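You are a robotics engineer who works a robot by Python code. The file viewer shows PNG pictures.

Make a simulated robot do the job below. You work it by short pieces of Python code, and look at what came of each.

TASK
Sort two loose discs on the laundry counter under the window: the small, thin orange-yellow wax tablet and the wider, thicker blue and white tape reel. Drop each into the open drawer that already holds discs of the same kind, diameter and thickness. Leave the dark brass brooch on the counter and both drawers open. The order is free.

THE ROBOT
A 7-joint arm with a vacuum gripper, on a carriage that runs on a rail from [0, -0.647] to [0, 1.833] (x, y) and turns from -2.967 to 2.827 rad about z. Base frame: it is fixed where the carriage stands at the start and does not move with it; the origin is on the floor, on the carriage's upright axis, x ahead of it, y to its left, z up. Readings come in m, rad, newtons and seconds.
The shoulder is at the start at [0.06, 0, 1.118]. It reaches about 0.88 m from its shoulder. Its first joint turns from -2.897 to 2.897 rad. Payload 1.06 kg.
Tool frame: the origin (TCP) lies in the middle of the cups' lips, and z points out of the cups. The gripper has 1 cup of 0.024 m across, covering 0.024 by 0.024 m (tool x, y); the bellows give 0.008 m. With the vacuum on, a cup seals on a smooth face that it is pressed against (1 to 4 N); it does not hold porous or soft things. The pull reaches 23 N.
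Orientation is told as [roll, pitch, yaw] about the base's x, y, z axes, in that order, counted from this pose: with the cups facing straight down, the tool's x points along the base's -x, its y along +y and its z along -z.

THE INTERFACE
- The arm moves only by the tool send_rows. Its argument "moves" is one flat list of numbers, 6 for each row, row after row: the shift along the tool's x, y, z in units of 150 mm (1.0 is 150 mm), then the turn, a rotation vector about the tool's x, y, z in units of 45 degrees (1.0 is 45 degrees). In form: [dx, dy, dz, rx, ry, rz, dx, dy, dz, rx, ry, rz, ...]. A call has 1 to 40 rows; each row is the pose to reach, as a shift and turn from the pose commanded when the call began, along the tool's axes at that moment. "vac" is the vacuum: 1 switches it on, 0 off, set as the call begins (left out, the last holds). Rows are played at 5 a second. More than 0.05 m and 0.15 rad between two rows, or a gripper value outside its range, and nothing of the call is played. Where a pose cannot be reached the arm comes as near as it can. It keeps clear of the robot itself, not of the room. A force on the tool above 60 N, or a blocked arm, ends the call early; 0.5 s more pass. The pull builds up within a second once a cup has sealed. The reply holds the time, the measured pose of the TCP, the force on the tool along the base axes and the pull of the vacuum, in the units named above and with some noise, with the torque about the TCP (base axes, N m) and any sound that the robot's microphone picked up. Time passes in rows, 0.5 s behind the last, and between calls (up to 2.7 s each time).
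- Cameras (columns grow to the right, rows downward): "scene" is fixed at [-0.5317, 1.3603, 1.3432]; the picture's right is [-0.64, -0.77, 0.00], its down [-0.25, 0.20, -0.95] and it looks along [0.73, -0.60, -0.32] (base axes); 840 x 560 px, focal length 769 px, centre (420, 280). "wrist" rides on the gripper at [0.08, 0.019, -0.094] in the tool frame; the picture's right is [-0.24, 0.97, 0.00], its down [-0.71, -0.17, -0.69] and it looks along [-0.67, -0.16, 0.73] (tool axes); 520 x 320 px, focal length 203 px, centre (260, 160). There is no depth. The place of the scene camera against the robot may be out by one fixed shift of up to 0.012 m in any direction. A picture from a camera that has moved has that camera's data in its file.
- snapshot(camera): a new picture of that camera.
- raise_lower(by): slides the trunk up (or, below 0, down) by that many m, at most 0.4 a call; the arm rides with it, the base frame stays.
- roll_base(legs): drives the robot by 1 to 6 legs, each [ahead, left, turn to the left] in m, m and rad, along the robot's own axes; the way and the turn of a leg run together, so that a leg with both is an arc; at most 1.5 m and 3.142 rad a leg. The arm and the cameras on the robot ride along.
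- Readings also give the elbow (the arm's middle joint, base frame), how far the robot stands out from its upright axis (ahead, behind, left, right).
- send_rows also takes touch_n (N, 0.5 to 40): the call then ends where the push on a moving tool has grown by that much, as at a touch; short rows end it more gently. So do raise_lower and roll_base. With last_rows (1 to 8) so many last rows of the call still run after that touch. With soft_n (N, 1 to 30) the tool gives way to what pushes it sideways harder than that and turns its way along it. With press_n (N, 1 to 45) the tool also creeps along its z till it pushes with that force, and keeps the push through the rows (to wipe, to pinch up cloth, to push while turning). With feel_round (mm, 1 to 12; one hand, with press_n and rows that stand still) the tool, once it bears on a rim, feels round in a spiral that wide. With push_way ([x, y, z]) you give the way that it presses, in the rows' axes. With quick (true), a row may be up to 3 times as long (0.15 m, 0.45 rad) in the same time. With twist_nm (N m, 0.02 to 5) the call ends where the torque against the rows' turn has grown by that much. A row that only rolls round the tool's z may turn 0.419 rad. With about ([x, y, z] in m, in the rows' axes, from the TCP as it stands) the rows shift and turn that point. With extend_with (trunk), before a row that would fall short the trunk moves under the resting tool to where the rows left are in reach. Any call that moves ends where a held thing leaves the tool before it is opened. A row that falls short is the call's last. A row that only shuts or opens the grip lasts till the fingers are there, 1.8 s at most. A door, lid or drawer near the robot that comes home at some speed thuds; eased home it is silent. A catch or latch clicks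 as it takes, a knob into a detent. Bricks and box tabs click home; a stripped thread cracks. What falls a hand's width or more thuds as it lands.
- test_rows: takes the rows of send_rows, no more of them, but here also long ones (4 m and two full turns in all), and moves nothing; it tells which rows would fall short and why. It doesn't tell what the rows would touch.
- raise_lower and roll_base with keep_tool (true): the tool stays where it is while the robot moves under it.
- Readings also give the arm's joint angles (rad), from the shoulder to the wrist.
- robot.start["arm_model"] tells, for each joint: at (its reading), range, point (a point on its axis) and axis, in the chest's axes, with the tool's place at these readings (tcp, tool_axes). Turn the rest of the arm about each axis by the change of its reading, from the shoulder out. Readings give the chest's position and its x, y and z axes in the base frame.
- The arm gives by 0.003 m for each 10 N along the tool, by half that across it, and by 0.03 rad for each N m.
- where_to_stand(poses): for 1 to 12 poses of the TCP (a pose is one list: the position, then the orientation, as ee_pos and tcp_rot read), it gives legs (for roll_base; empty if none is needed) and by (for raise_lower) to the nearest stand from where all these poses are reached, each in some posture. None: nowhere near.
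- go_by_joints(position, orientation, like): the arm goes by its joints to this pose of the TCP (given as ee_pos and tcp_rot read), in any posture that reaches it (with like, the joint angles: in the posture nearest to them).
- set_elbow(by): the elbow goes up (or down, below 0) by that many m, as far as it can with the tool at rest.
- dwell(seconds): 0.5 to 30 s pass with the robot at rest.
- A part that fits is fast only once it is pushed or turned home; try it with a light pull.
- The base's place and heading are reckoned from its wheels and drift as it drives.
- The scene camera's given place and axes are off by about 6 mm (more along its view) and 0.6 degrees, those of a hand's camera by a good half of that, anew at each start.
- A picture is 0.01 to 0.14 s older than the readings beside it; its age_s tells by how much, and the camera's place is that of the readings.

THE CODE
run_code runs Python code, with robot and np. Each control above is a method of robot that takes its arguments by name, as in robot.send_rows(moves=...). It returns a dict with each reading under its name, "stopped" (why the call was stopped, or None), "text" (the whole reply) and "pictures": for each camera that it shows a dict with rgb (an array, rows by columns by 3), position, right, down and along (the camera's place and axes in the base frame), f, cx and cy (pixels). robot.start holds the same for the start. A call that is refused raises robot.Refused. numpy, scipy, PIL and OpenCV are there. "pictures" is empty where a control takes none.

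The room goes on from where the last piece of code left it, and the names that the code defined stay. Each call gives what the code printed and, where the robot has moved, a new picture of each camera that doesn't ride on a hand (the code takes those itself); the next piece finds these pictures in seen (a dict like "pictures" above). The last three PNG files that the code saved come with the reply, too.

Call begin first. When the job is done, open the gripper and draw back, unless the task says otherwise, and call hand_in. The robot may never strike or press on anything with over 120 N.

Request:
begin()

```text
The code runs in /workdir/runs/start0.
time: 0.0
ee_pos: [0.526, 0.0375, 1.0624]
tcp_rot: [0.0, 0.0, 0.0]
force: [0.5, 0.1, 0.0]
torque: [-0.03, -0.02, -0.02]
pull: 0.0
joint angles: [-0.108, 0.365, -0.031, 1.766, 0.014, 1.011, 0.07]
elbow: [0.2145, 0.0139, 1.4132]
trunk travel left (down, up): [-0.525, 0.065]
robot x, y, heading: [-0.0033, 0.0007, 0.001]
stands out: [0.57, 0.223, 2.043, 0.857]
chest position: [-0.0009, -0.0001, 1.1181]
chest axes: [[1.0, 0.0, 0.0], [0.0, 1.0, 0.0], [0.0, 0.0, 1.0]]
at 0 s; pictures: scene
```

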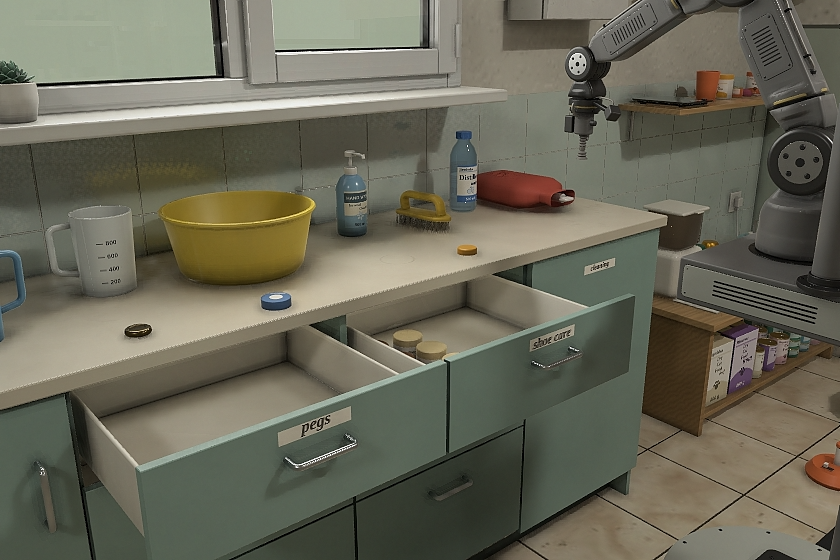

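```python
import numpy as np, cv2
from PIL import Image
s=robot.start
for k,v in s.items():
    if k not in('pictures','text'): print(k,v)
for k,p in s['pictures'].items():
    print(k,{a:b for a,b in p.items() if a!='rgb'})
r=robot.snapshot(camera='wrist')
print(r['text'])
p=r['pictures']['wrist']; print({a:b for a,b in p.items() if a!='rgb'})
Image.fromarray(p['rgb']).resize((1040,640),Image.LANCZOS).save('w.png')
im=Image.fromarray(s['pictures']['scene']['rgb'])
im.crop((100,220,600,460)).resize((1500,720),Image.LANCZOS).save('s.png')
```

```text
stopped None
time 0.0
ee_pos [0.526, 0.0375, 1.0624]
tcp_rot [0.0, 0.0, 0.0]
force [0.5, 0.1, 0.0]
torque [-0.03, -0.02, -0.02]
pull 0.0
joint angles [-0.108, 0.365, -0.031, 1.766, 0.014, 1.011, 0.07]
elbow [0.2145, 0.0139, 1.4132]
trunk travel left (down, up) [-0.525, 0.065]
robot x, y, heading [-0.0033, 0.0007, 0.001]
stands out [0.57, 0.223, 2.043, 0.857]
chest position [-0.0009, -0.0001, 1.1181]
chest axes [[1.0, 0.0, 0.0], [0.0, 1.0, 0.0], [0.0, 0.0, 1.0]]
arm_model {'at': [-0.10734, 0.36477, -0.03176, 1.76715, 0.01344, 1.00985, 0.07069], 'range': [[-2.86234, 2.86234], [-1.46608, 2.05949], [-2.56563, 2.56563], [0.03491, 2.56563], [-2.86234, 2.86234], [-2.00713, 2.00713], [-3.00197, 3.00197]], 'point': [[0.06, 0.0, -0.1637], [0.06, 0.0, 0.0], [0.0953, 0.0038, 0.0929], [0.212, 0.0152, 0.2964], [0.3256, 0.0237, 0.2685], [0.5252, 0.0379, 0.1427], [0.5252, 0.0379, 0.0727]], 'axis': [[0.0, 0.0, -1.0], [-0.1071, 0.9942, 0.0], [0.3548, 0.0382, 0.9342], [-0.0777, 0.9969, -0.0113], [0.8446, 0.0598, -0.532], [-0.0705, 0.9975, 0.0], [0.0, 0.0, -1.0]], 'slides': [False, False, False, False, False, False, False], 'tcp': [0.5253, 0.0379, -0.0553], 'tool_axes': [[-1.0, 0.0, 0.0], [0.0, 1.0, 0.0], [0.0, 0.0, -1.0]]}
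scene {'position': array([-0.5317,  1.3603,  1.3432]), 'right': array([-0.6355, -0.7721,  0.    ]), 'down': array([-0.247 ,  0.2033, -0.9475]), 'along': array([ 0.7315, -0.6021, -0.3199]), 'f': 769.3, 'cx': 420.0, 'cy': 280.0, 'age_s': 0.076}
wrist {'position': array([0.4462, 0.0567, 1.1565]), 'right': array([ 2.353e-01,  9.719e-01, -1.000e-04]), 'down': array([ 0.7083, -0.1714,  0.6848]), 'along': array([ 0.6655, -0.1611, -0.7287]), 'f': 202.9, 'cx': 260.0, 'cy': 160.0, 'age_s': 0.039}
taken
{'position': array([0.4462, 0.0567, 1.1565]), 'right': array([ 2.353e-01,  9.719e-01, -1.000e-04]), 'down': array([ 0.7083, -0.1714,  0.6848]), 'along': array([ 0.6655, -0.1611, -0.7287]), 'f': 202.9, 'cx': 260.0, 'cy': 160.0, 'age_s': 0.039}
at 0 s; pictures: w.png, s.png
```

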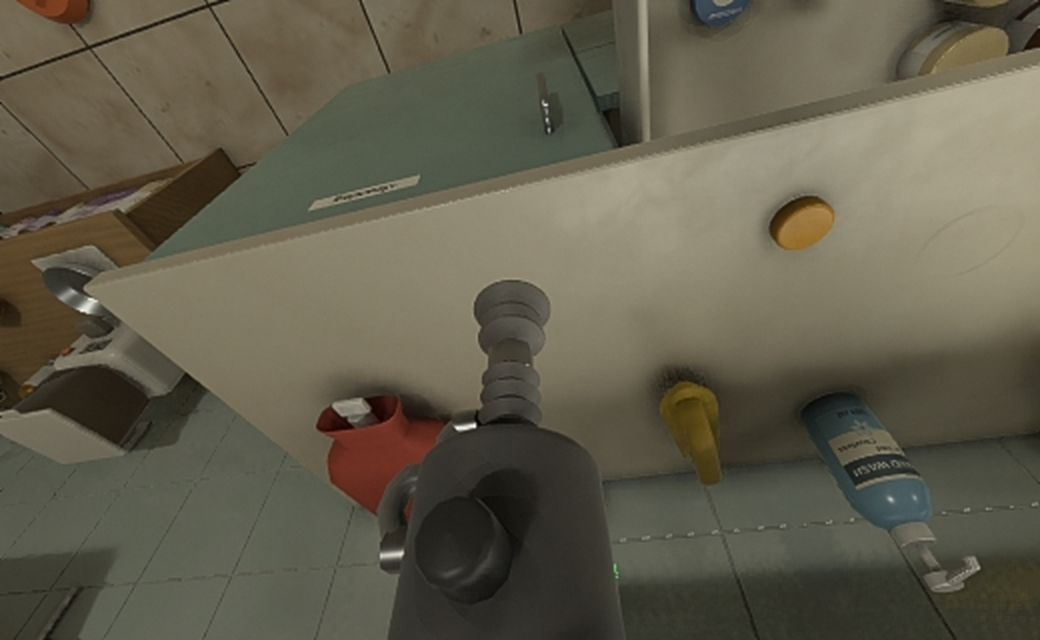

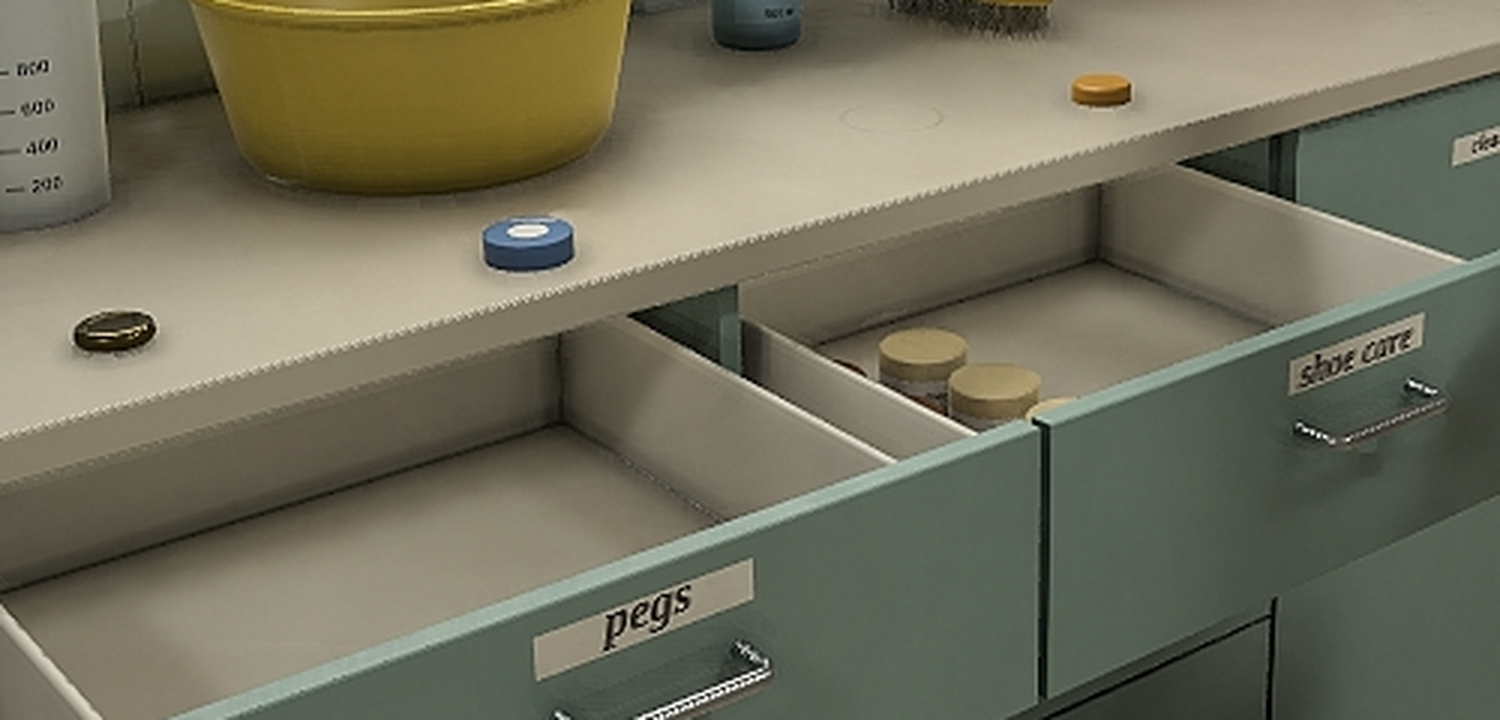

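```python
from scipy.spatial.transform import Rotation as Rot
def ray(p,u,v):
    d=p['along']+p['right']*(u-p['cx'])/p['f']+p['down']*(v-p['cy'])/p['f']
    return np.array(p['position']),d/np.linalg.norm(d)
def tri(obs):
    A=np.zeros((3,3));b=np.zeros(3)
    for p,u,v in obs:
        o,d=ray(p,u,v);M=np.eye(3)-np.outer(d,d);A+=M;b+=M@o
    x=np.linalg.solve(A,b)
    res=[np.linalg.norm(np.cross(x-ray(p,u,v)[0],ray(p,u,v)[1])) for p,u,v in obs]
    return x.round(4),np.round(res,4)
def onz(p,u,v,z):
    o,d=ray(p,u,v);return (o+d*(z-o[2])/d[2]).round(4)
def proj(p,x):
    d=np.array(x)-p['position'];z=d@p['along']
    return np.array([p['cx']+p['f']*(d@p['right'])/z,p['cy']+p['f']*(d@p['down'])/z])
S0=s['pictures']['scene'];W0=p
print(tri([(S0,467,247.5),(W0,402,112.5)]))
print('corner',tri([(S0,666,216),(W0,43,144)]))
z=0.85
for n,uv in dict(reel=(276,298),brooch=(138,329),edgeL=(0,391),edgeR=(666,216)).items(): print(n,onz(S0,*uv,z))
for z in (0.78,0.8,0.82):
  print(z)
  for n,uv in dict(d1fl=(137,467),d1fr=(445,361),d2fl=(448,360),d2fr=(634,294)).items(): print(n,onz(S0,*uv,z))
```

```text
(array([0.6644, 0.2402, 0.8661]), array([0.0011, 0.0011]))
corner (array([ 0.5854, -0.4032,  0.8527]), array([0.0007, 0.0007]))
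reel [0.6862 0.7074 0.85  ]
brooch [0.6988 0.9632 0.85  ]
edgeL [0.5947 1.1969 0.85  ]
edgeR [ 0.5911 -0.4112  0.85  ]
0.78
d1fl [0.3949 1.0853 0.78  ]
d1fr [0.3874 0.5473 0.78  ]
d2fl [0.3872 0.5405 0.78  ]
d2fr [0.3875 0.0019 0.78  ]
0.8
d1fl [0.362  1.0951 0.8   ]
d1fr [0.3547 0.5762 0.8   ]
d2fl [0.3545 0.5696 0.8   ]
d2fr [0.3548 0.0501 0.8   ]
0.82
d1fl [0.3291 1.1048 0.82  ]
d1fr [0.3221 0.6051 0.82  ]
d2fl [0.3219 0.5987 0.82  ]
d2fr [0.3222 0.0984 0.82  ]
at 0 s; pictures: none, as the robot has not moved
```

```python
R0=np.diag([-1.,1,-1])
def Rof(rpy): return Rot.from_euler('xyz',rpy).as_matrix()@R0
last=dict(s)
def show(r):
    global last
    last=r
    print({k:r.get(k) for k in('stopped','time','ee_pos','tcp_rot','force','pull','joint angles','elbow','robot x, y, heading')})
    for l in r['text'].split('\n'):
        if 'sound' in l or 'hear' in l or 'short' in l: print('  >>',l)
    return r
def rows_to(pos,rpy=None,step=0.03,astep=0.1,hold=0):
    p0=np.array(last['ee_pos']);Ra=Rof(last['tcp_rot'])
    d=Ra.T@(np.array(pos)-p0)
    rv=np.zeros(3) if rpy is None else Rot.from_matrix(Ra.T@Rof(rpy)).as_rotvec()
    n=int(max(1,np.ceil(np.linalg.norm(d)/step),np.ceil(np.linalg.norm(rv)/astep)))
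    rows=[np.r_[d*i/n/0.15,rv*i/n/(np.pi/4)] for i in range(1,n+1)]
    rows+= [rows[-1]]*hold
    return [float(x) for x in np.concatenate(rows)]
def goto(pos,rpy=None,step=0.03,astep=0.1,hold=0,**kw):
    return show(robot.send_rows(moves=rows_to(pos,rpy,step,astep,hold),**kw))
def test(pos,rpy=None):
    print(robot.test_rows(moves=rows_to(pos,rpy))['text'])
def snap(name='w.png',cam='wrist',k=3):
    p=robot.snapshot(camera=cam)['pictures'][cam]
    im=Image.fromarray(p['rgb']);im.resize((im.width*k,im.height*k),Image.LANCZOS).save(name)
    return p
test([0.40,0.30,1.03],[0,0.45,0])
test([0.40,0.30,1.03],[0,0,0])
print(robot.where_to_stand(poses=[[0.40,0.3,1.0,0,0.45,0],[0.664,0.24,0.86,0,0,0],[0.45,0.3,0.74,0,0,0]])['text'])
```

```text
every row is in reach
every row is in reach
legs: [[0.0, 0.15, 0.0]]
by: 0.0
at 0 s; pictures: scene
```

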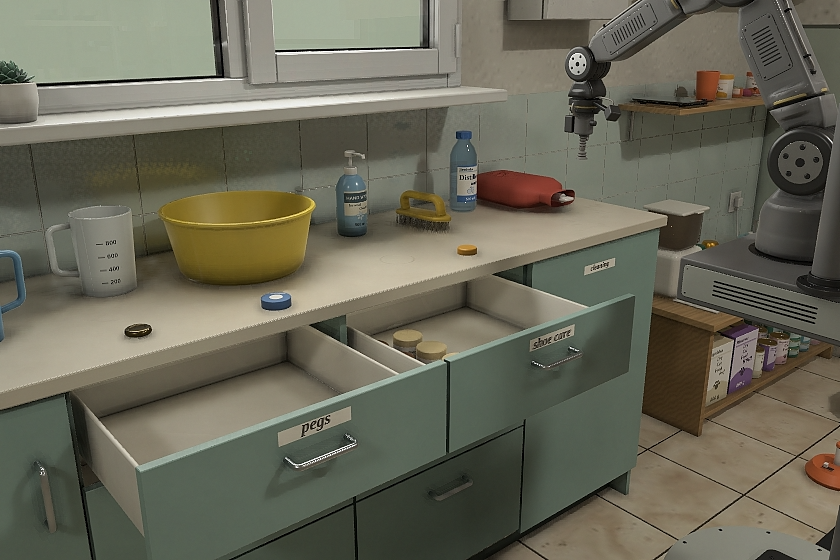

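```python
goto([0.40,0.30,1.0],[0,0.45,0])
W1=snap('w.png')
print({a:b for a,b in W1.items() if a!='rgb'})
```

```text
{'stopped': None, 'time': 2.5, 'ee_pos': [0.3998, 0.3013, 0.9978], 'tcp_rot': [-0.001, 0.45, 0.001], 'force': [-0.1, -0.5, 0.0], 'pull': 0.0, 'joint angles': [-0.489, 0.639, 0.169, 1.609, 0.169, 1.271, 0.562], 'elbow': [0.2583, 0.1103, 1.3588], 'robot x, y, heading': [-0.0033, 0.0007, 0.001]}
{'position': array([0.3675, 0.3197, 1.1176]), 'right': array([ 0.2088,  0.9725, -0.1032]), 'down': array([ 0.9357, -0.168 ,  0.3102]), 'along': array([ 0.2843, -0.1613, -0.9451]), 'f': 202.9, 'cx': 260.0, 'cy': 160.0, 'age_s': 0.048}
at 2 s; pictures: scene, w.png
```

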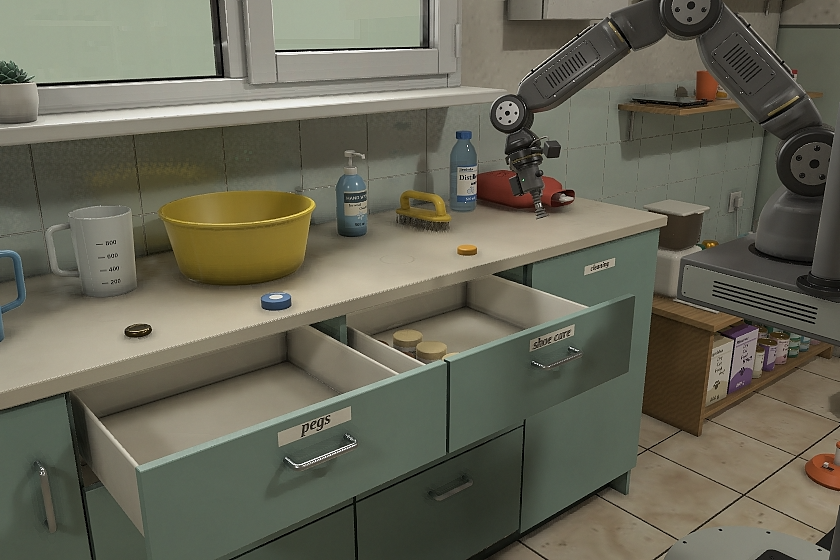

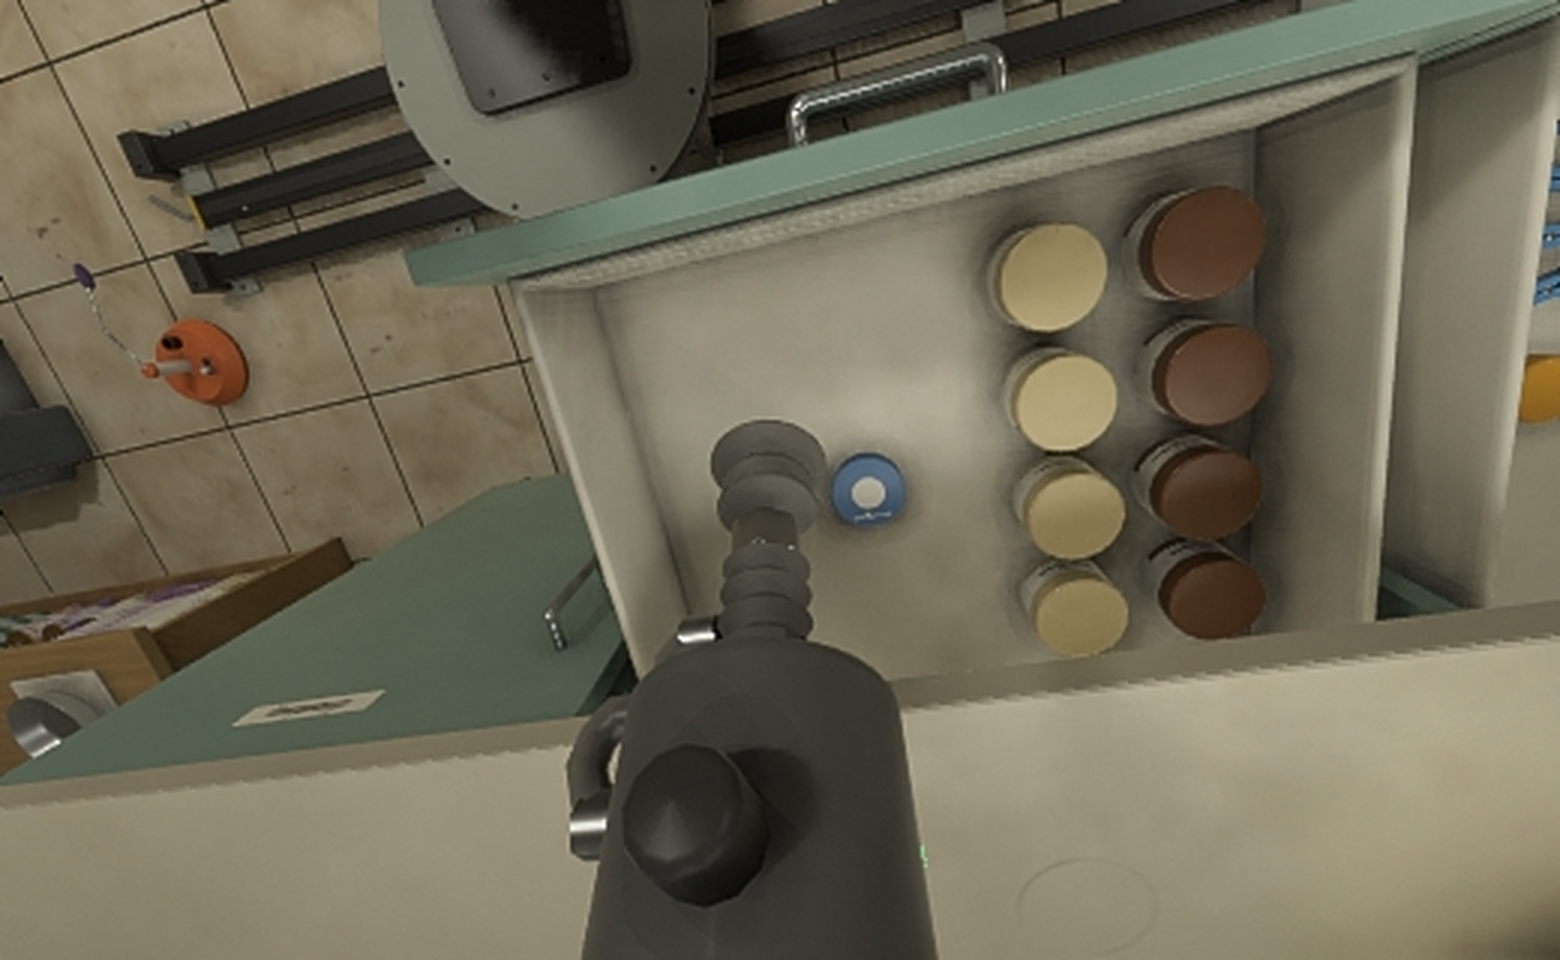

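```python
goto([0.42,0.20,0.95],[0,0.45,0])
W2=snap('w.png')
print(tri([(W1,869/3,492/3),(W0,722/2,2/2)]))
```

```text
{'stopped': None, 'time': 3.8, 'ee_pos': [0.4188, 0.1957, 0.951], 'tcp_rot': [0.002, 0.451, 0.004], 'force': [-0.6, -0.1, 0.2], 'pull': 0.0, 'joint angles': [-0.325, 0.635, 0.113, 1.777, 0.127, 1.148, 0.351], 'elbow': [0.2736, 0.0768, 1.3633], 'robot x, y, heading': [-0.0033, 0.0007, 0.001]}
(array([0.575 , 0.3011, 0.4941]), array([0.0105, 0.0105]))
at 4 s; pictures: scene, w.png
```

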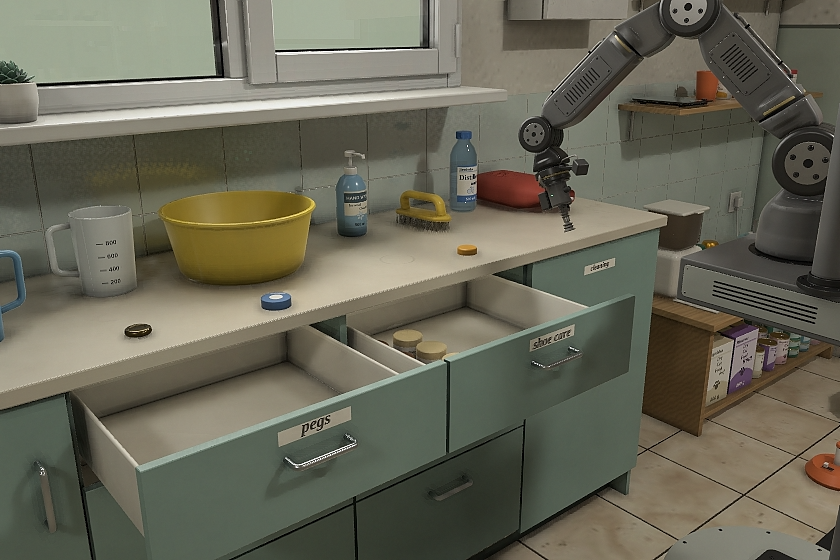

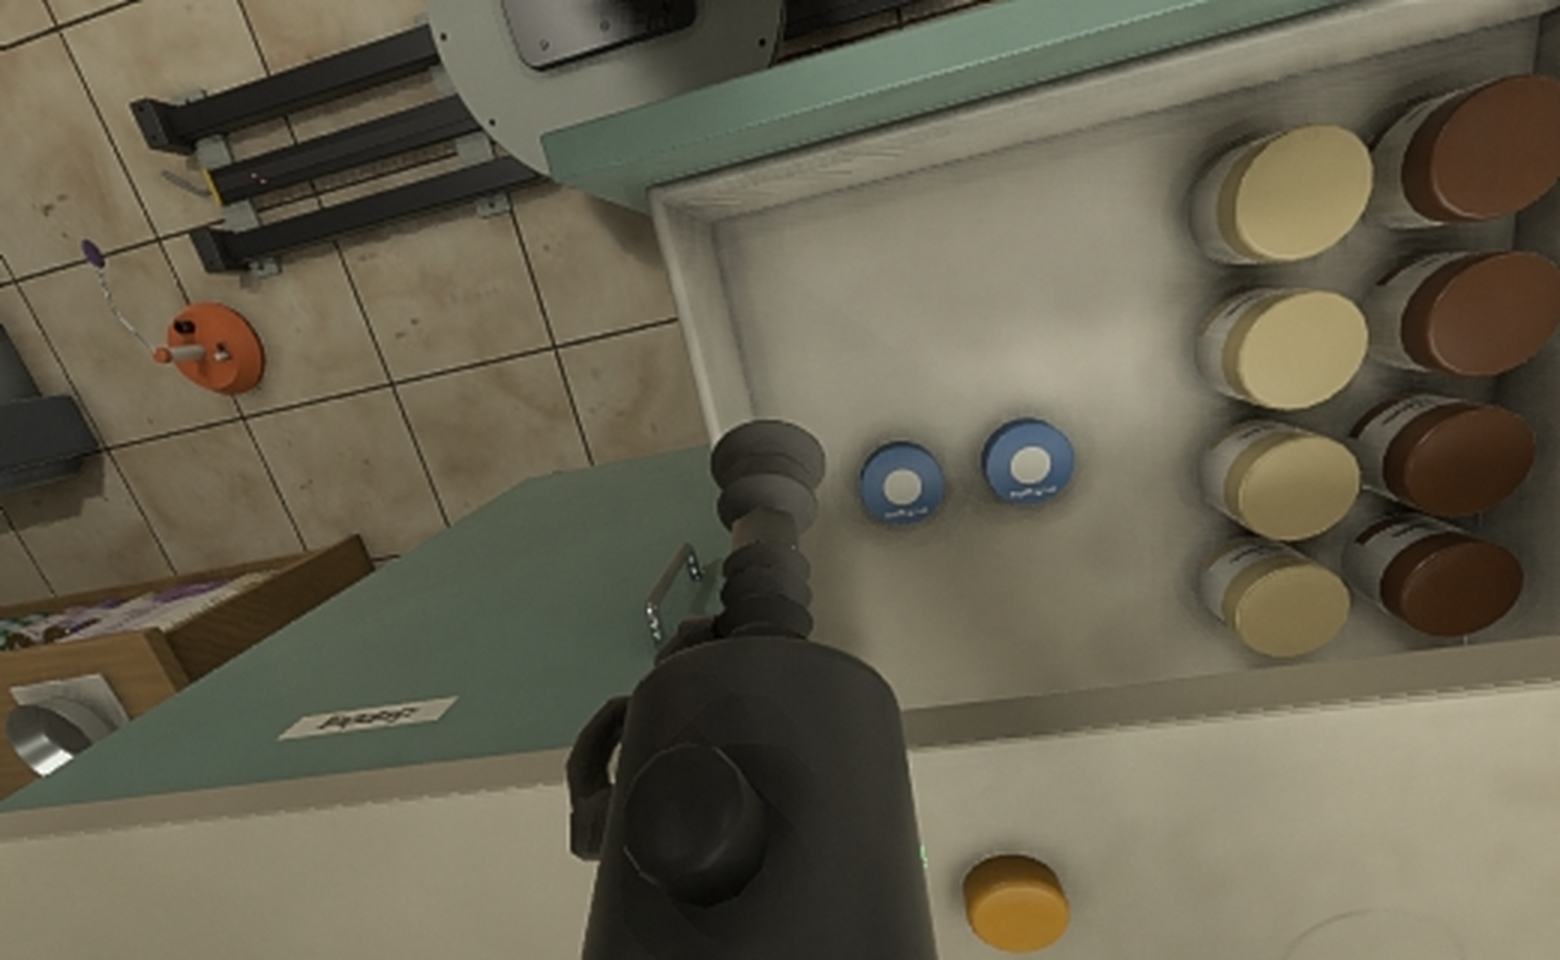

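```python
print('reelA',tri([(W1,869/3,492/3),(W2,1030/3,465/3)]))
print('wax',tri([(W0,402,112.5),(W2,1018/3,916/3),(S0,467,247.5)]))
print('front top right corner',tri([(W1,408/3,256/3),(W2,543/3,135/3),(S0,634,295)]))
print('box corner top',tri([(W1,520/3,283/3),(W2,655/3,190/3)]))
print('floor corner',tri([(W1,598/3,290/3),(W2,714/3,224/3)]))
print('jar',tri([(W1,1064/3,402/3),(W2,1302/3,349/3)]))
for y in (0.05,0.1,0.15,0.2):
    o,d=ray(S0,683,261);print(y,(o+d*(y-o[1])/d[1]).round(3))
print('handle',[onz(W1,795/3,100/3,z) for z in(0.7,0.72,0.75)],tri([(W1,995/3,50/3),(S0,538,366)]))
```

```text
reelA (array([0.5188, 0.3096, 0.6867]), array([0.0007, 0.0007]))
wax (array([0.664 , 0.241 , 0.8659]), array([0.0013, 0.0012, 0.0013]))
front top right corner (array([0.3116, 0.1146, 0.8242]), array([0.0008, 0.0001, 0.0007]))
box corner top (array([0.3292, 0.1372, 0.7684]), array([0.0008, 0.0008]))
floor corner (array([0.3362, 0.1427, 0.6699]), array([0.0002, 0.0002]))
jar (array([0.4678, 0.4393, 0.7242]), array([0.0006, 0.0006]))
0.05 [0.251 0.05  0.897]
0.1 [0.221 0.1   0.914]
0.15 [0.191 0.15  0.931]
0.2 [0.161 0.2   0.948]
handle [array([0.2597, 0.3078, 0.7   ]), array([0.2648, 0.3084, 0.72  ]), array([0.2726, 0.3092, 0.75  ])] (array([0.284 , 0.4118, 0.7672]), array([0.0065, 0.0065]))
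at 4 s; pictures: none, as the robot has not moved
```

```python
goto([0.42,0.15,1.0],[0,0.45,0])
show(robot.roll_base(legs=[[0,0.55,0]]))
W3=snap('w.png')
print({a:b for a,b in W3.items() if a!='rgb'})
```

```text
{'stopped': None, 'time': 4.9, 'ee_pos': [0.419, 0.1542, 0.9997], 'tcp_rot': [0.004, 0.45, -0.007], 'force': [-0.2, 0.2, 0.1], 'pull': 0.1, 'joint angles': [-0.257, 0.504, 0.091, 1.824, 0.115, 1.239, 0.291], 'elbow': [0.2476, 0.0521, 1.39], 'robot x, y, heading': [-0.0033, 0.0007, 0.001]}
{'stopped': None, 'time': 8.0, 'ee_pos': [0.4184, 0.6924, 0.9996], 'tcp_rot': [0.002, 0.45, -0.005], 'force': [-0.8, -0.1, -0.5], 'pull': 0.0, 'joint angles': [-0.257, 0.506, 0.091, 1.824, 0.115, 1.241, 0.291], 'elbow': [0.2438, 0.59, 1.3904], 'robot x, y, heading': [-0.0007, 0.5384, -0.002]}
{'position': array([0.3886, 0.7123, 1.1194]), 'right': array([ 0.2183,  0.9707, -0.1003]), 'down': array([ 0.9346, -0.1782,  0.3081]), 'along': array([ 0.2812, -0.161 , -0.9461]), 'f': 202.9, 'cx': 260.0, 'cy': 160.0, 'age_s': 0.03}
at 8 s; pictures: scene, w.png
```

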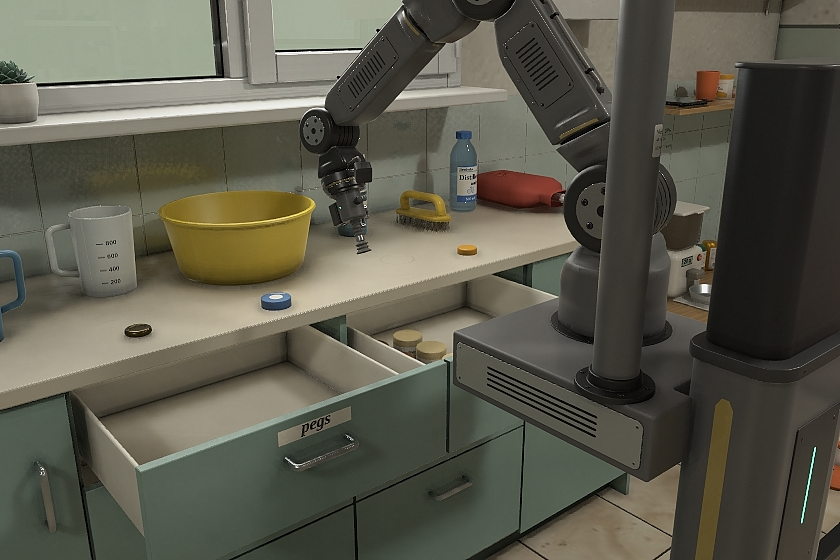

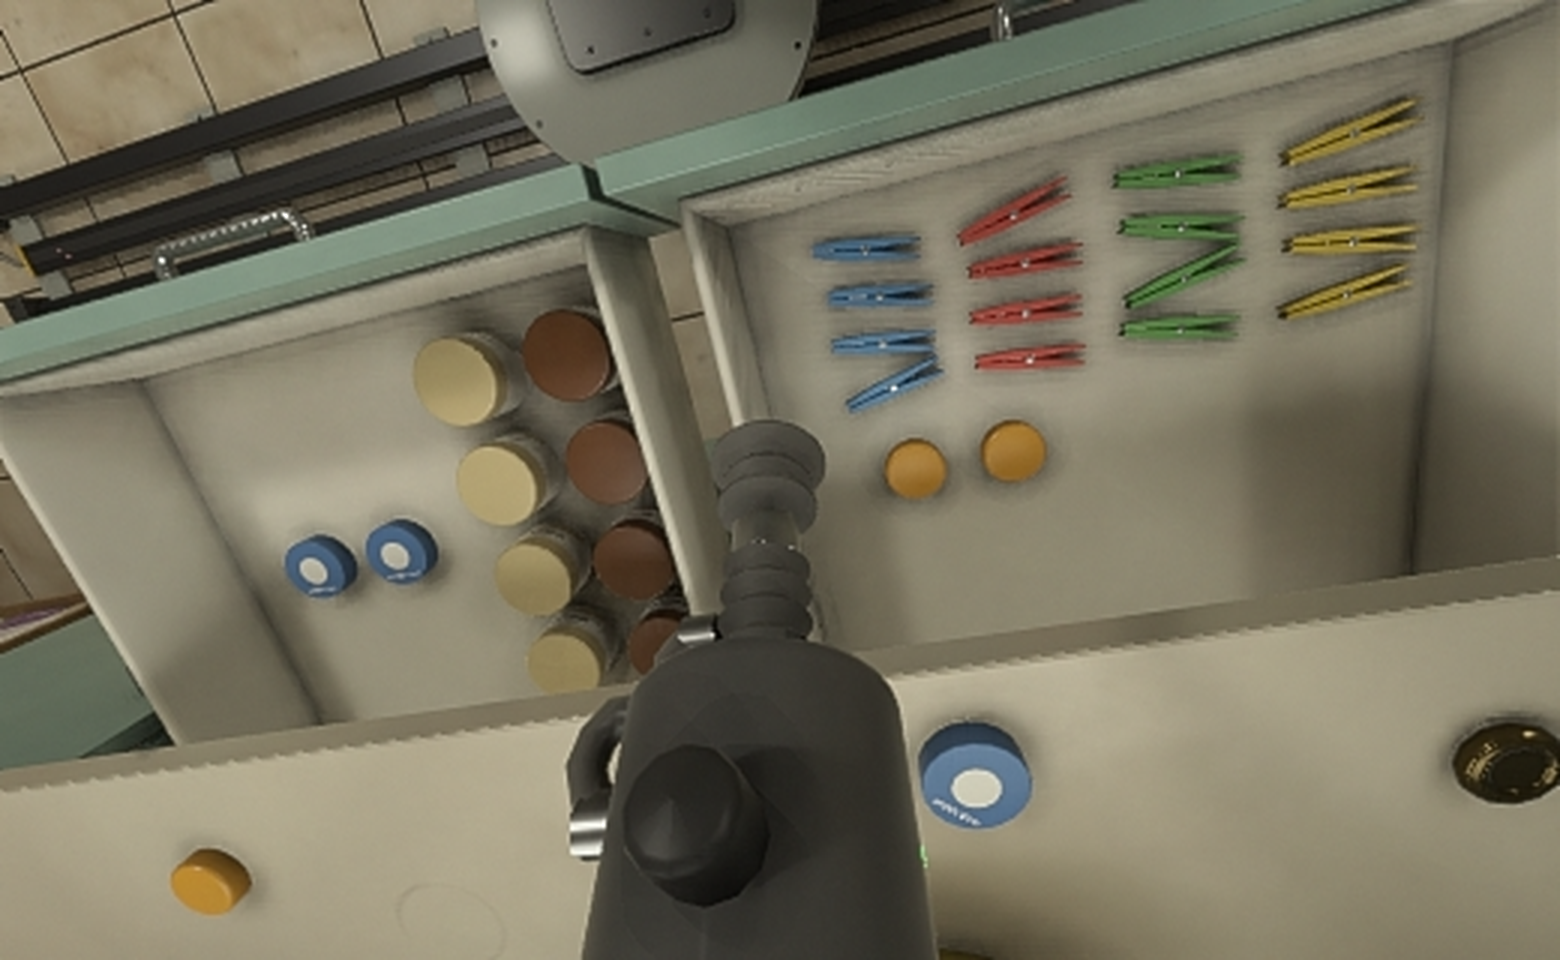

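```python
print('reel',tri([(W3,977/3,788/3),(S0,276,297)]))
def width(p,a,b,z): return np.linalg.norm(onz(p,a[0]/3,a[1]/3,z)-onz(p,b[0]/3,b[1]/3,z)).round(4)
print('reel counter',width(W3,(922,785),(1032,785),0.869),'drawer',width(W2,(985,464),(1074,464),0.687),width(W2,(861,486),(944,486),0.687))
print('wax counter',width(W2,(967,914),(1069,914),0.865),'drawer',width(W3,(885,470),(946,470),0.683),width(W3,(982,452),(1046,452),0.683))
print('waxes in drawer',onz(W3,916/3,470/3,0.683),onz(W3,1014/3,452/3,0.683))
print('reels in drawer',onz(W3,313/3,571/3,0.687),onz(W3,395/3,556/3,0.687))
print('wax',onz(W3,204/3,886/3,0.865))
goto([0.64,0.66,0.94],[0,0,0])
W4=snap('w.png')
```

```text
reel (array([0.6392, 0.7318, 0.8703]), array([0.0007, 0.0007]))
reel counter 0.0533 drawer 0.0543 0.0534
wax counter 0.0431 drawer 0.0442 0.0444
waxes in drawer [0.5296 0.7387 0.683 ] [0.5293 0.8086 0.683 ]
reels in drawer [0.5217 0.2225 0.687 ] [0.5217 0.304  0.687 ]
wax [0.6636 0.2401 0.865 ]
{'stopped': None, 'time': 10.1, 'ee_pos': [0.6395, 0.6618, 0.943], 'tcp_rot': [0.0, 0.003, 0.002], 'force': [-0.4, 0.5, 0.0], 'pull': 0.1, 'joint angles': [-0.202, 0.888, 0.007, 1.257, -0.005, 1.0, 0.209], 'elbow': [0.3353, 0.5967, 1.2996], 'robot x, y, heading': [-0.0007, 0.5389, -0.002]}
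at 10 s; pictures: scene, w.png
```

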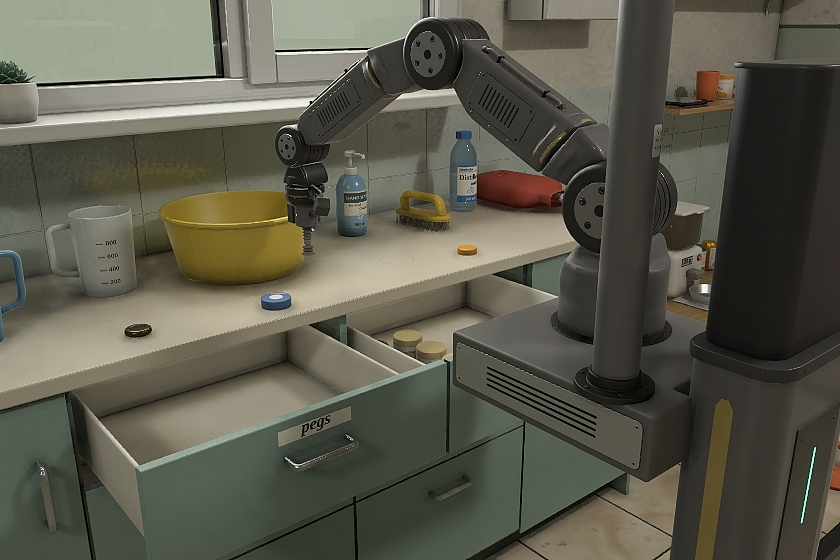

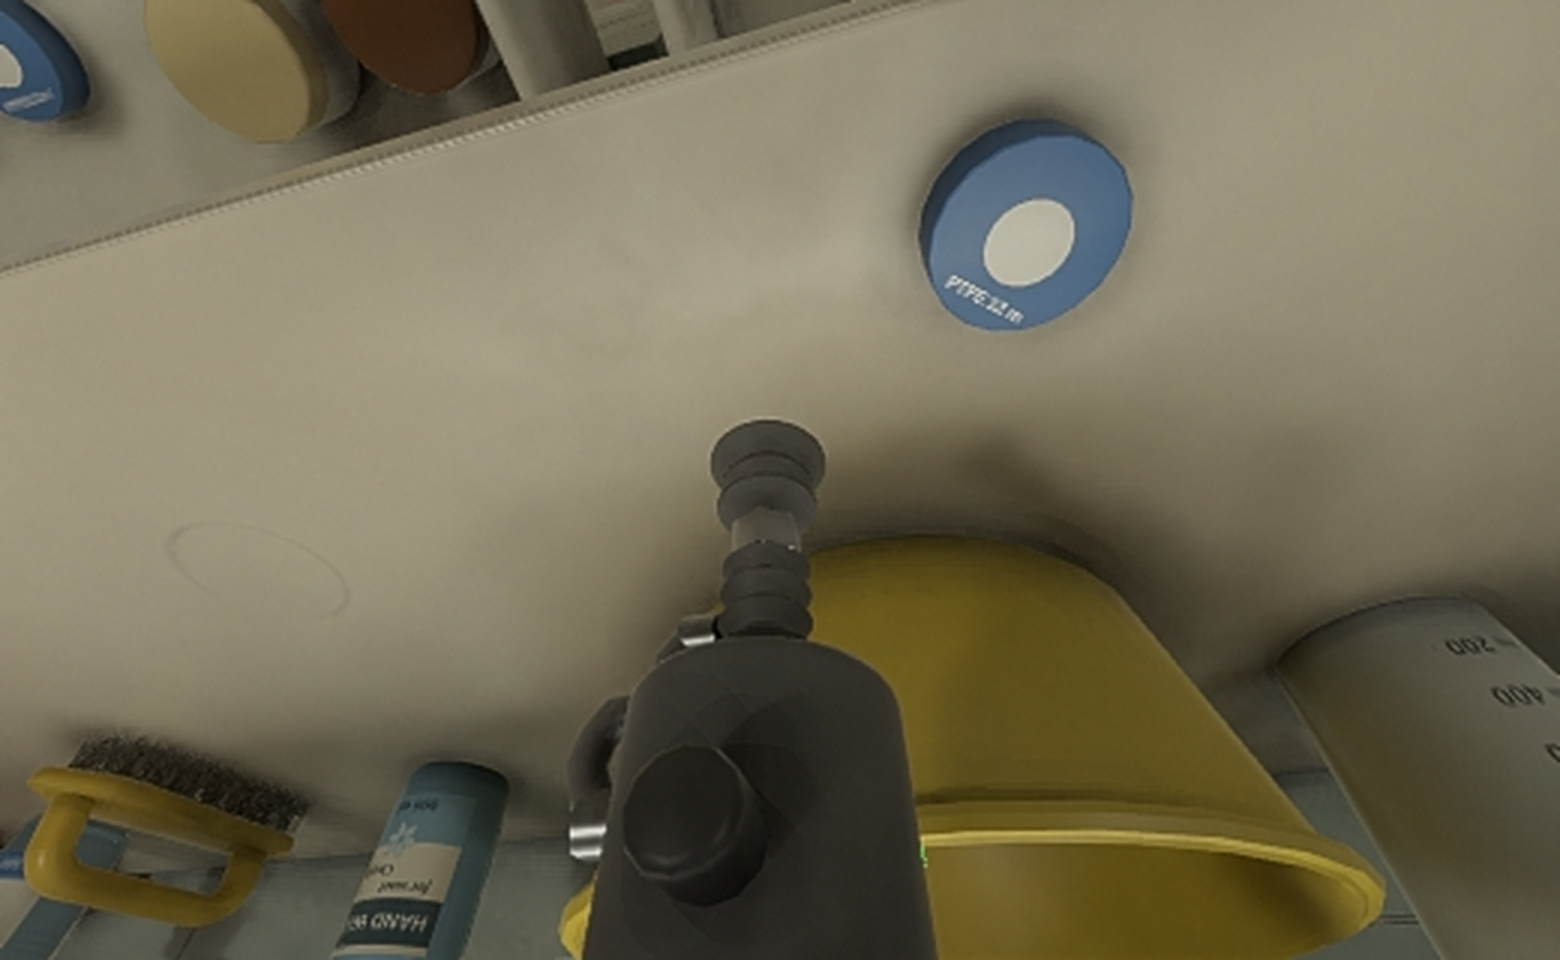

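```python
print('reel',tri([(W3,977/3,788/3),(W4,1029/3,242/3)]),tri([(W3,977/3,788/3),(W4,1029/3,242/3),(S0,276,297)]))
print(onz(W4,1029/3,242/3,0.87))
print('bowl base front',[onz(W4,u/3,v/3,0.851) for u,v in((850,545),(930,535),(1030,545))])
for z in(0.96,0.97,0.98): print('rim',[onz(W4,u/3,v/3,z) for u,v in((930,822),(1100,822),(1300,845))], onz(S0,238,205,z))
```

```text
reel (array([0.6421, 0.7321, 0.867 ]), array([0.0005, 0.0005])) (array([0.6404, 0.7316, 0.8698]), array([0.0011, 0.0006, 0.0006]))
[0.6409 0.7317 0.87  ]
bowl base front [array([0.7773, 0.6619, 0.851 ]), array([0.7789, 0.6986, 0.851 ]), array([0.7967, 0.7432, 0.851 ])]
rim [array([0.8095, 0.6772, 0.96  ]), array([0.8236, 0.7375, 0.96  ]), array([0.8692, 0.817 , 0.96  ])] [0.9941 0.6205 0.96  ]
rim [array([0.7771, 0.6777, 0.97  ]), array([0.7894, 0.7302, 0.97  ]), array([0.8291, 0.7993, 0.97  ])] [0.9542 0.6398 0.97  ]
rim [array([0.7447, 0.6782, 0.98  ]), array([0.7552, 0.7229, 0.98  ]), array([0.789 , 0.7817, 0.98  ])] [0.9144 0.6591 0.98  ]
at 10 s; pictures: none, as the robot has not moved
```

```python
goto([0.641,0.732,0.92],[0,0,0])
goto([0.641,0.732,0.89],[0,0,0],step=0.015,hold=1)
W5=snap('w.png')
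print(proj(W5,[0.641,0.732,0.869])*3, proj(W5,last['ee_pos'])*3)
```

```text
{'stopped': None, 'time': 11.2, 'ee_pos': [0.643, 0.7301, 0.9186], 'tcp_rot': [-0.001, 0.003, 0.002], 'force': [-0.3, -0.3, 0.1], 'pull': 0.1, 'joint angles': [-0.311, 0.997, 0.009, 1.126, -0.009, 1.023, 0.321], 'elbow': [0.3449, 0.6314, 1.2641], 'robot x, y, heading': [-0.0007, 0.5388, -0.002]}
{'stopped': None, 'time': 12.3, 'ee_pos': [0.6396, 0.7339, 0.8904], 'tcp_rot': [0.001, -0.006, -0.006], 'force': [-0.2, 0.4, -0.2], 'pull': 0.1, 'joint angles': [-0.319, 1.035, 0.005, 1.14, -0.009, 0.96, 0.333], 'elbow': [0.3499, 0.6395, 1.2541], 'robot x, y, heading': [-0.0007, 0.5389, -0.002]}
[773.25744745 398.1886534 ] [779.9861093  453.24748745]
at 12 s; pictures: scene, w.png
```

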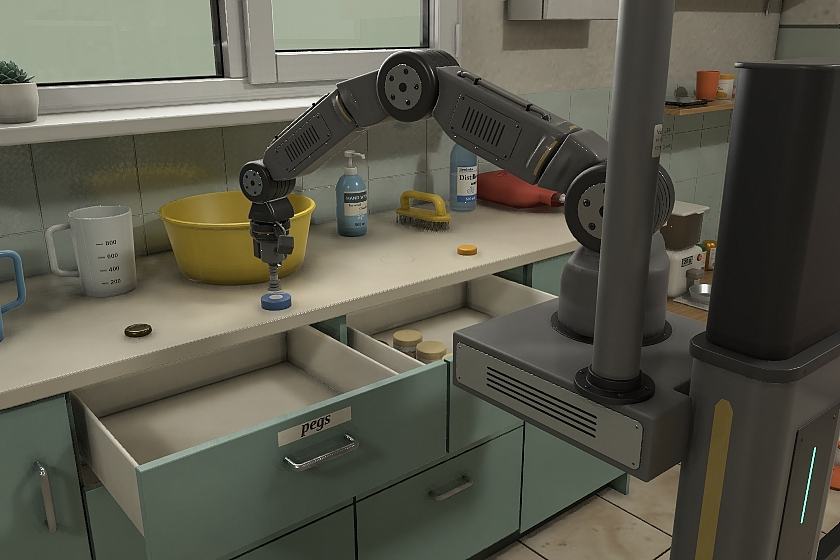

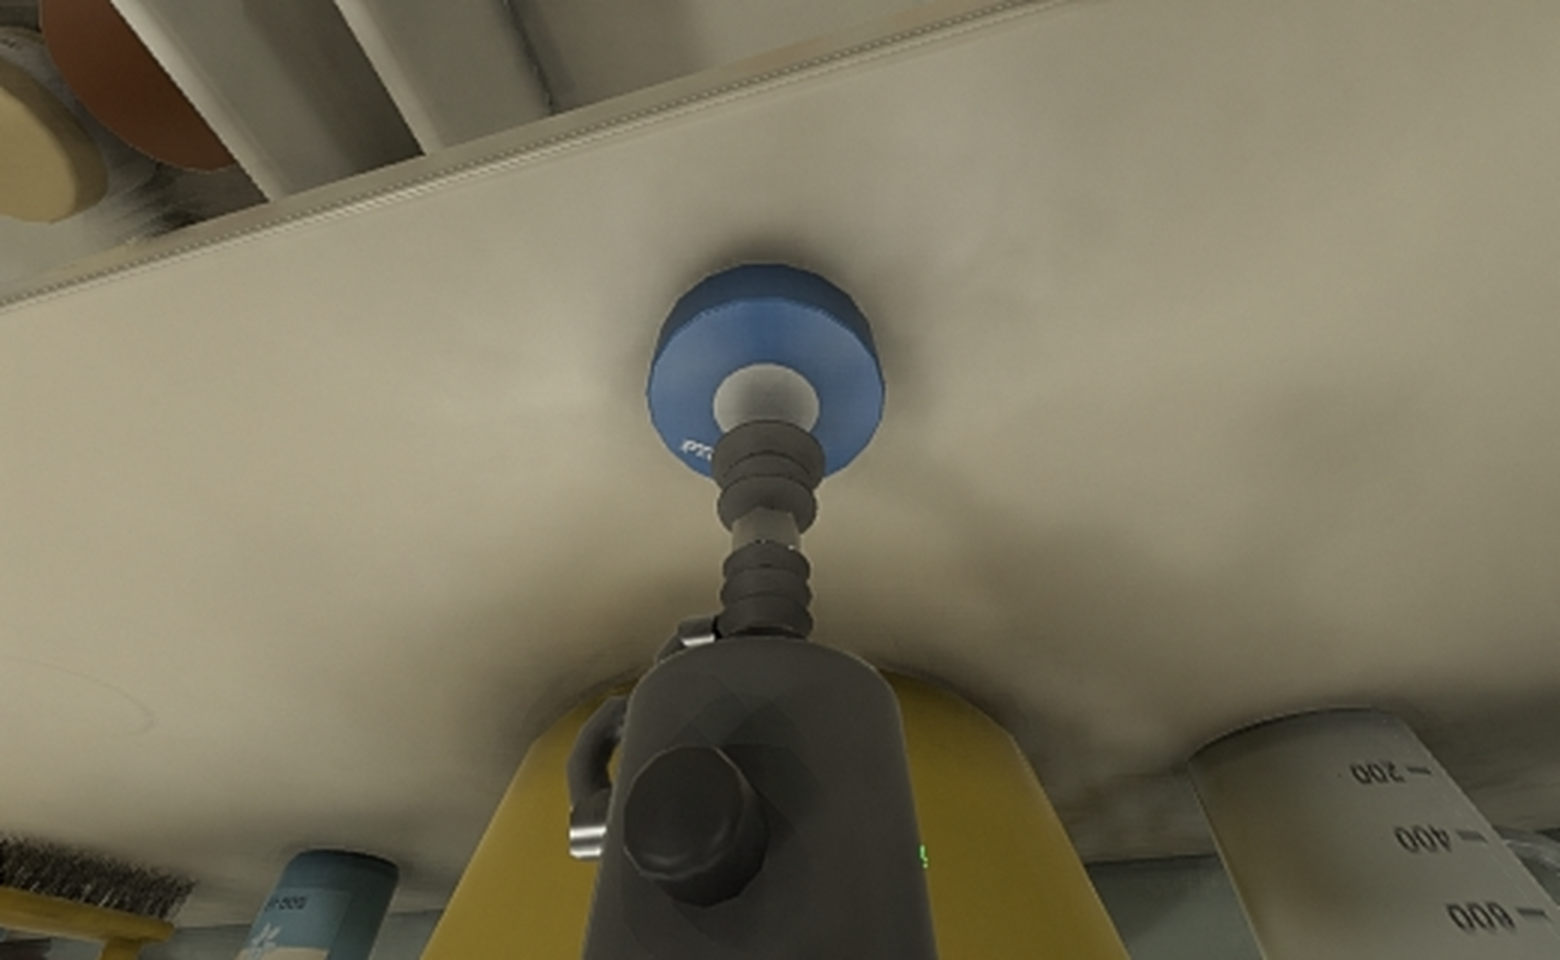

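```python
goto([0.641,0.733,0.858],[0,0,0],step=0.003,touch_n=3,vac=1)
show(robot.dwell(seconds=1.0))
```

```text
{'stopped': "stopped in row 7: the force on the tool changed by as much as was asked; the commanded pose now lies on the row's line, as far along as the tool got", 'time': 14.1, 'ee_pos': [0.641, 0.7334, 0.876], 'tcp_rot': [0.001, -0.006, -0.006], 'force': [0.0, 0.8, 0.0], 'pull': 22.9, 'joint angles': [-0.318, 1.063, 0.005, 1.129, -0.009, 0.942, 0.332], 'elbow': [0.3502, 0.6392, 1.2445], 'robot x, y, heading': [-0.0007, 0.5389, -0.002]}
{'stopped': None, 'time': 15.1, 'ee_pos': [0.6411, 0.7334, 0.8761], 'tcp_rot': [0.001, -0.006, -0.006], 'force': [1.0, 0.5, -0.5], 'pull': 23.0, 'joint angles': [-0.318, 1.063, 0.005, 1.131, -0.009, 0.942, 0.332], 'elbow': [0.3502, 0.6392, 1.2445], 'robot x, y, heading': [-0.0007, 0.5389, -0.002]}
at 15 s; pictures: scene
```

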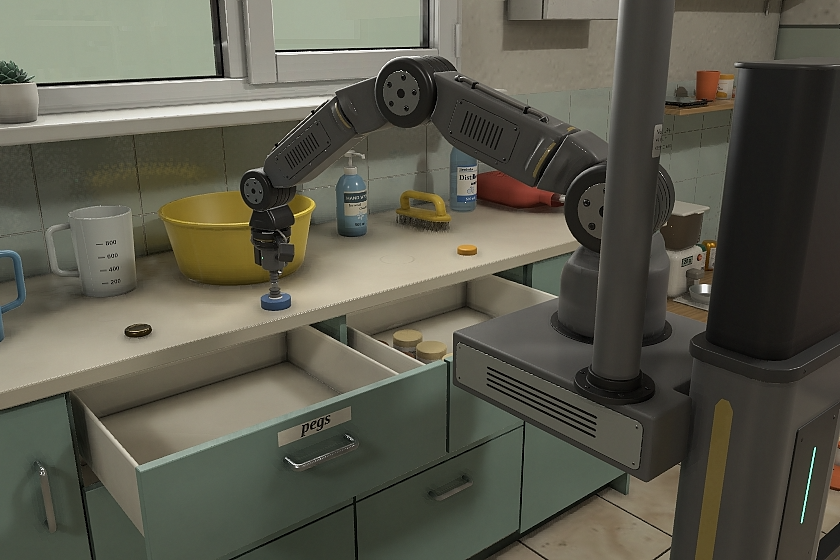

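```python
goto([0.641,0.733,0.94],[0,0,0],step=0.012)
W6=snap('w.png',k=2)
```

```text
{'stopped': None, 'time': 16.7, 'ee_pos': [0.6419, 0.7315, 0.9394], 'tcp_rot': [0.0, 0.004, 0.003], 'force': [0.4, -0.1, -1.2], 'pull': 22.8, 'joint angles': [-0.311, 0.962, 0.01, 1.124, -0.007, 1.061, 0.318], 'elbow': [0.3394, 0.6284, 1.2752], 'robot x, y, heading': [-0.0007, 0.5389, -0.002]}
at 17 s; pictures: scene, w.png
```

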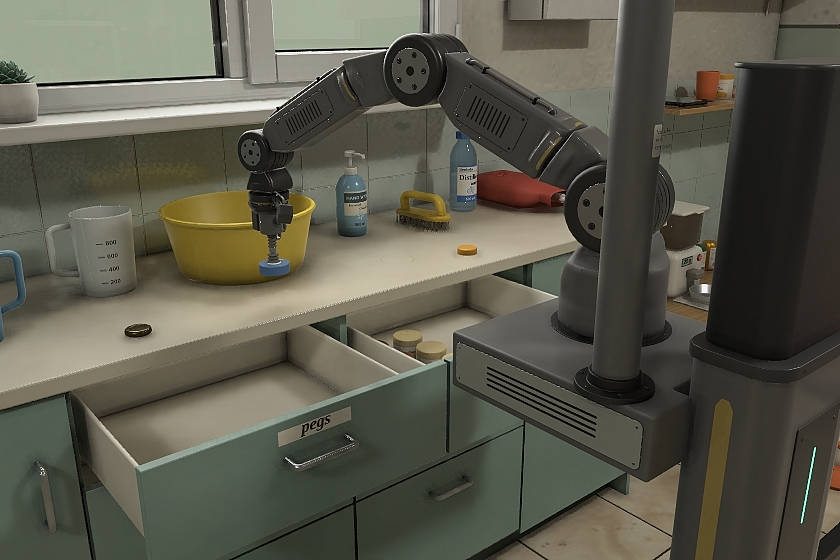

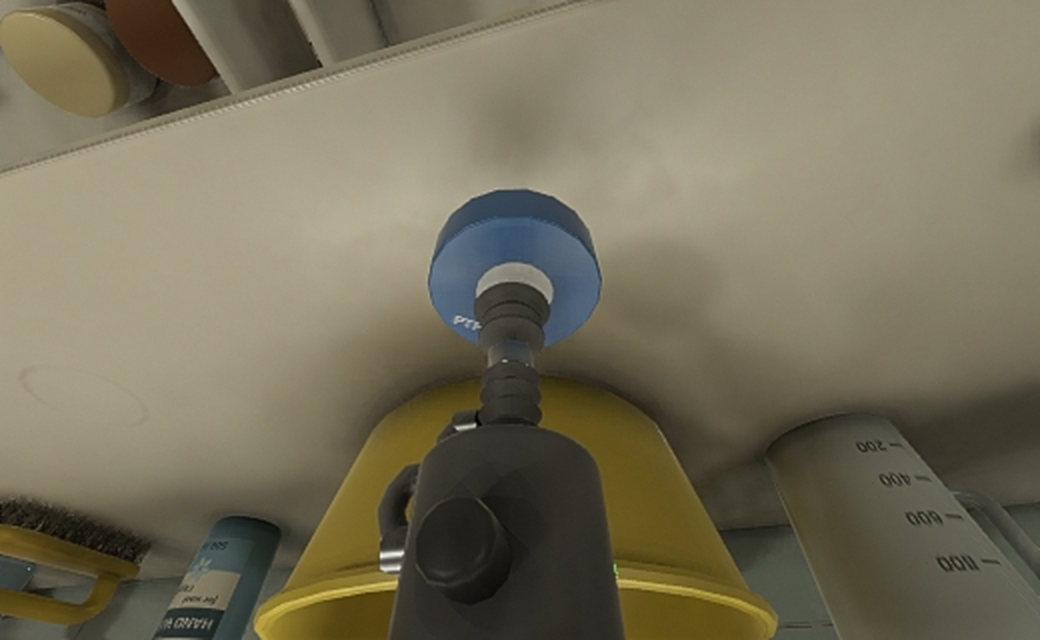

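```python
goto([0.47,0.68,0.94],[0,0,0],step=0.02)
show(robot.roll_base(legs=[[0,-0.42,0]]))
goto([0.445,0.26,0.92],[0,0,-np.pi/2],step=0.02,astep=0.1)
W7=snap('w.png')
test([0.445,0.26,0.68],[0,0,-np.pi/2])
print(last['text'])
```

```text
{'stopped': None, 'time': 19.0, 'ee_pos': [0.4689, 0.6776, 0.9404], 'tcp_rot': [0.003, 0.001, 0.004], 'force': [-0.4, 0.7, -0.9], 'pull': 23.2, 'joint angles': [-0.314, 0.499, 0.012, 1.984, -0.007, 0.658, 0.328], 'elbow': [0.2425, 0.599, 1.3906], 'robot x, y, heading': [-0.0007, 0.5389, -0.002]}
{'stopped': None, 'time': 21.8, 'ee_pos': [0.4697, 0.2584, 0.9393], 'tcp_rot': [0.003, 0.001, 0.004], 'force': [-0.3, -0.5, -0.1], 'pull': 23.2, 'joint angles': [-0.314, 0.501, 0.012, 1.984, -0.007, 0.66, 0.328], 'elbow': [0.2397, 0.1819, 1.3921], 'robot x, y, heading': [-0.003, 0.1203, -0.0]}
{'stopped': None, 'time': 25.4, 'ee_pos': [0.4457, 0.2613, 0.9201], 'tcp_rot': [-0.006, -0.003, -1.575], 'force': [-0.2, -0.1, -0.2], 'pull': 23.0, 'joint angles': [-0.656, 0.529, -0.353, 2.066, 0.309, 0.602, 1.665], 'elbow': [0.224, 0.2291, 1.3874], 'robot x, y, heading': [-0.0029, 0.1198, -0.0]}
every row is in reach
time: 25.4
ee_pos: [0.4457, 0.2613, 0.9201]
tcp_rot: [-0.006, -0.003, -1.575]
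force: [-0.2, -0.1, -0.2]
torque: [-0.03, -0.01, -0.01]
pull: 23.0
joint angles: [-0.656, 0.529, -0.353, 2.066, 0.309, 0.602, 1.665]
elbow: [0.224, 0.2291, 1.3874]
joints allow a turn about the tool's z of: [1.92, -5.76]
trunk travel left (down, up): [-0.525, 0.065]
robot x, y, heading: [-0.0029, 0.1198, -0.0]
stands out: [0.496, 0.223, 1.924, 0.977]
chest position: [0.0001, 0.1196, 1.1178]
chest axes: [[1.0, 0.0015, 0.0], [-0.0015, 1.0, 0.0], [0.0, 0.0, 1.0]]
at 25 s; pictures: scene, w.png
```

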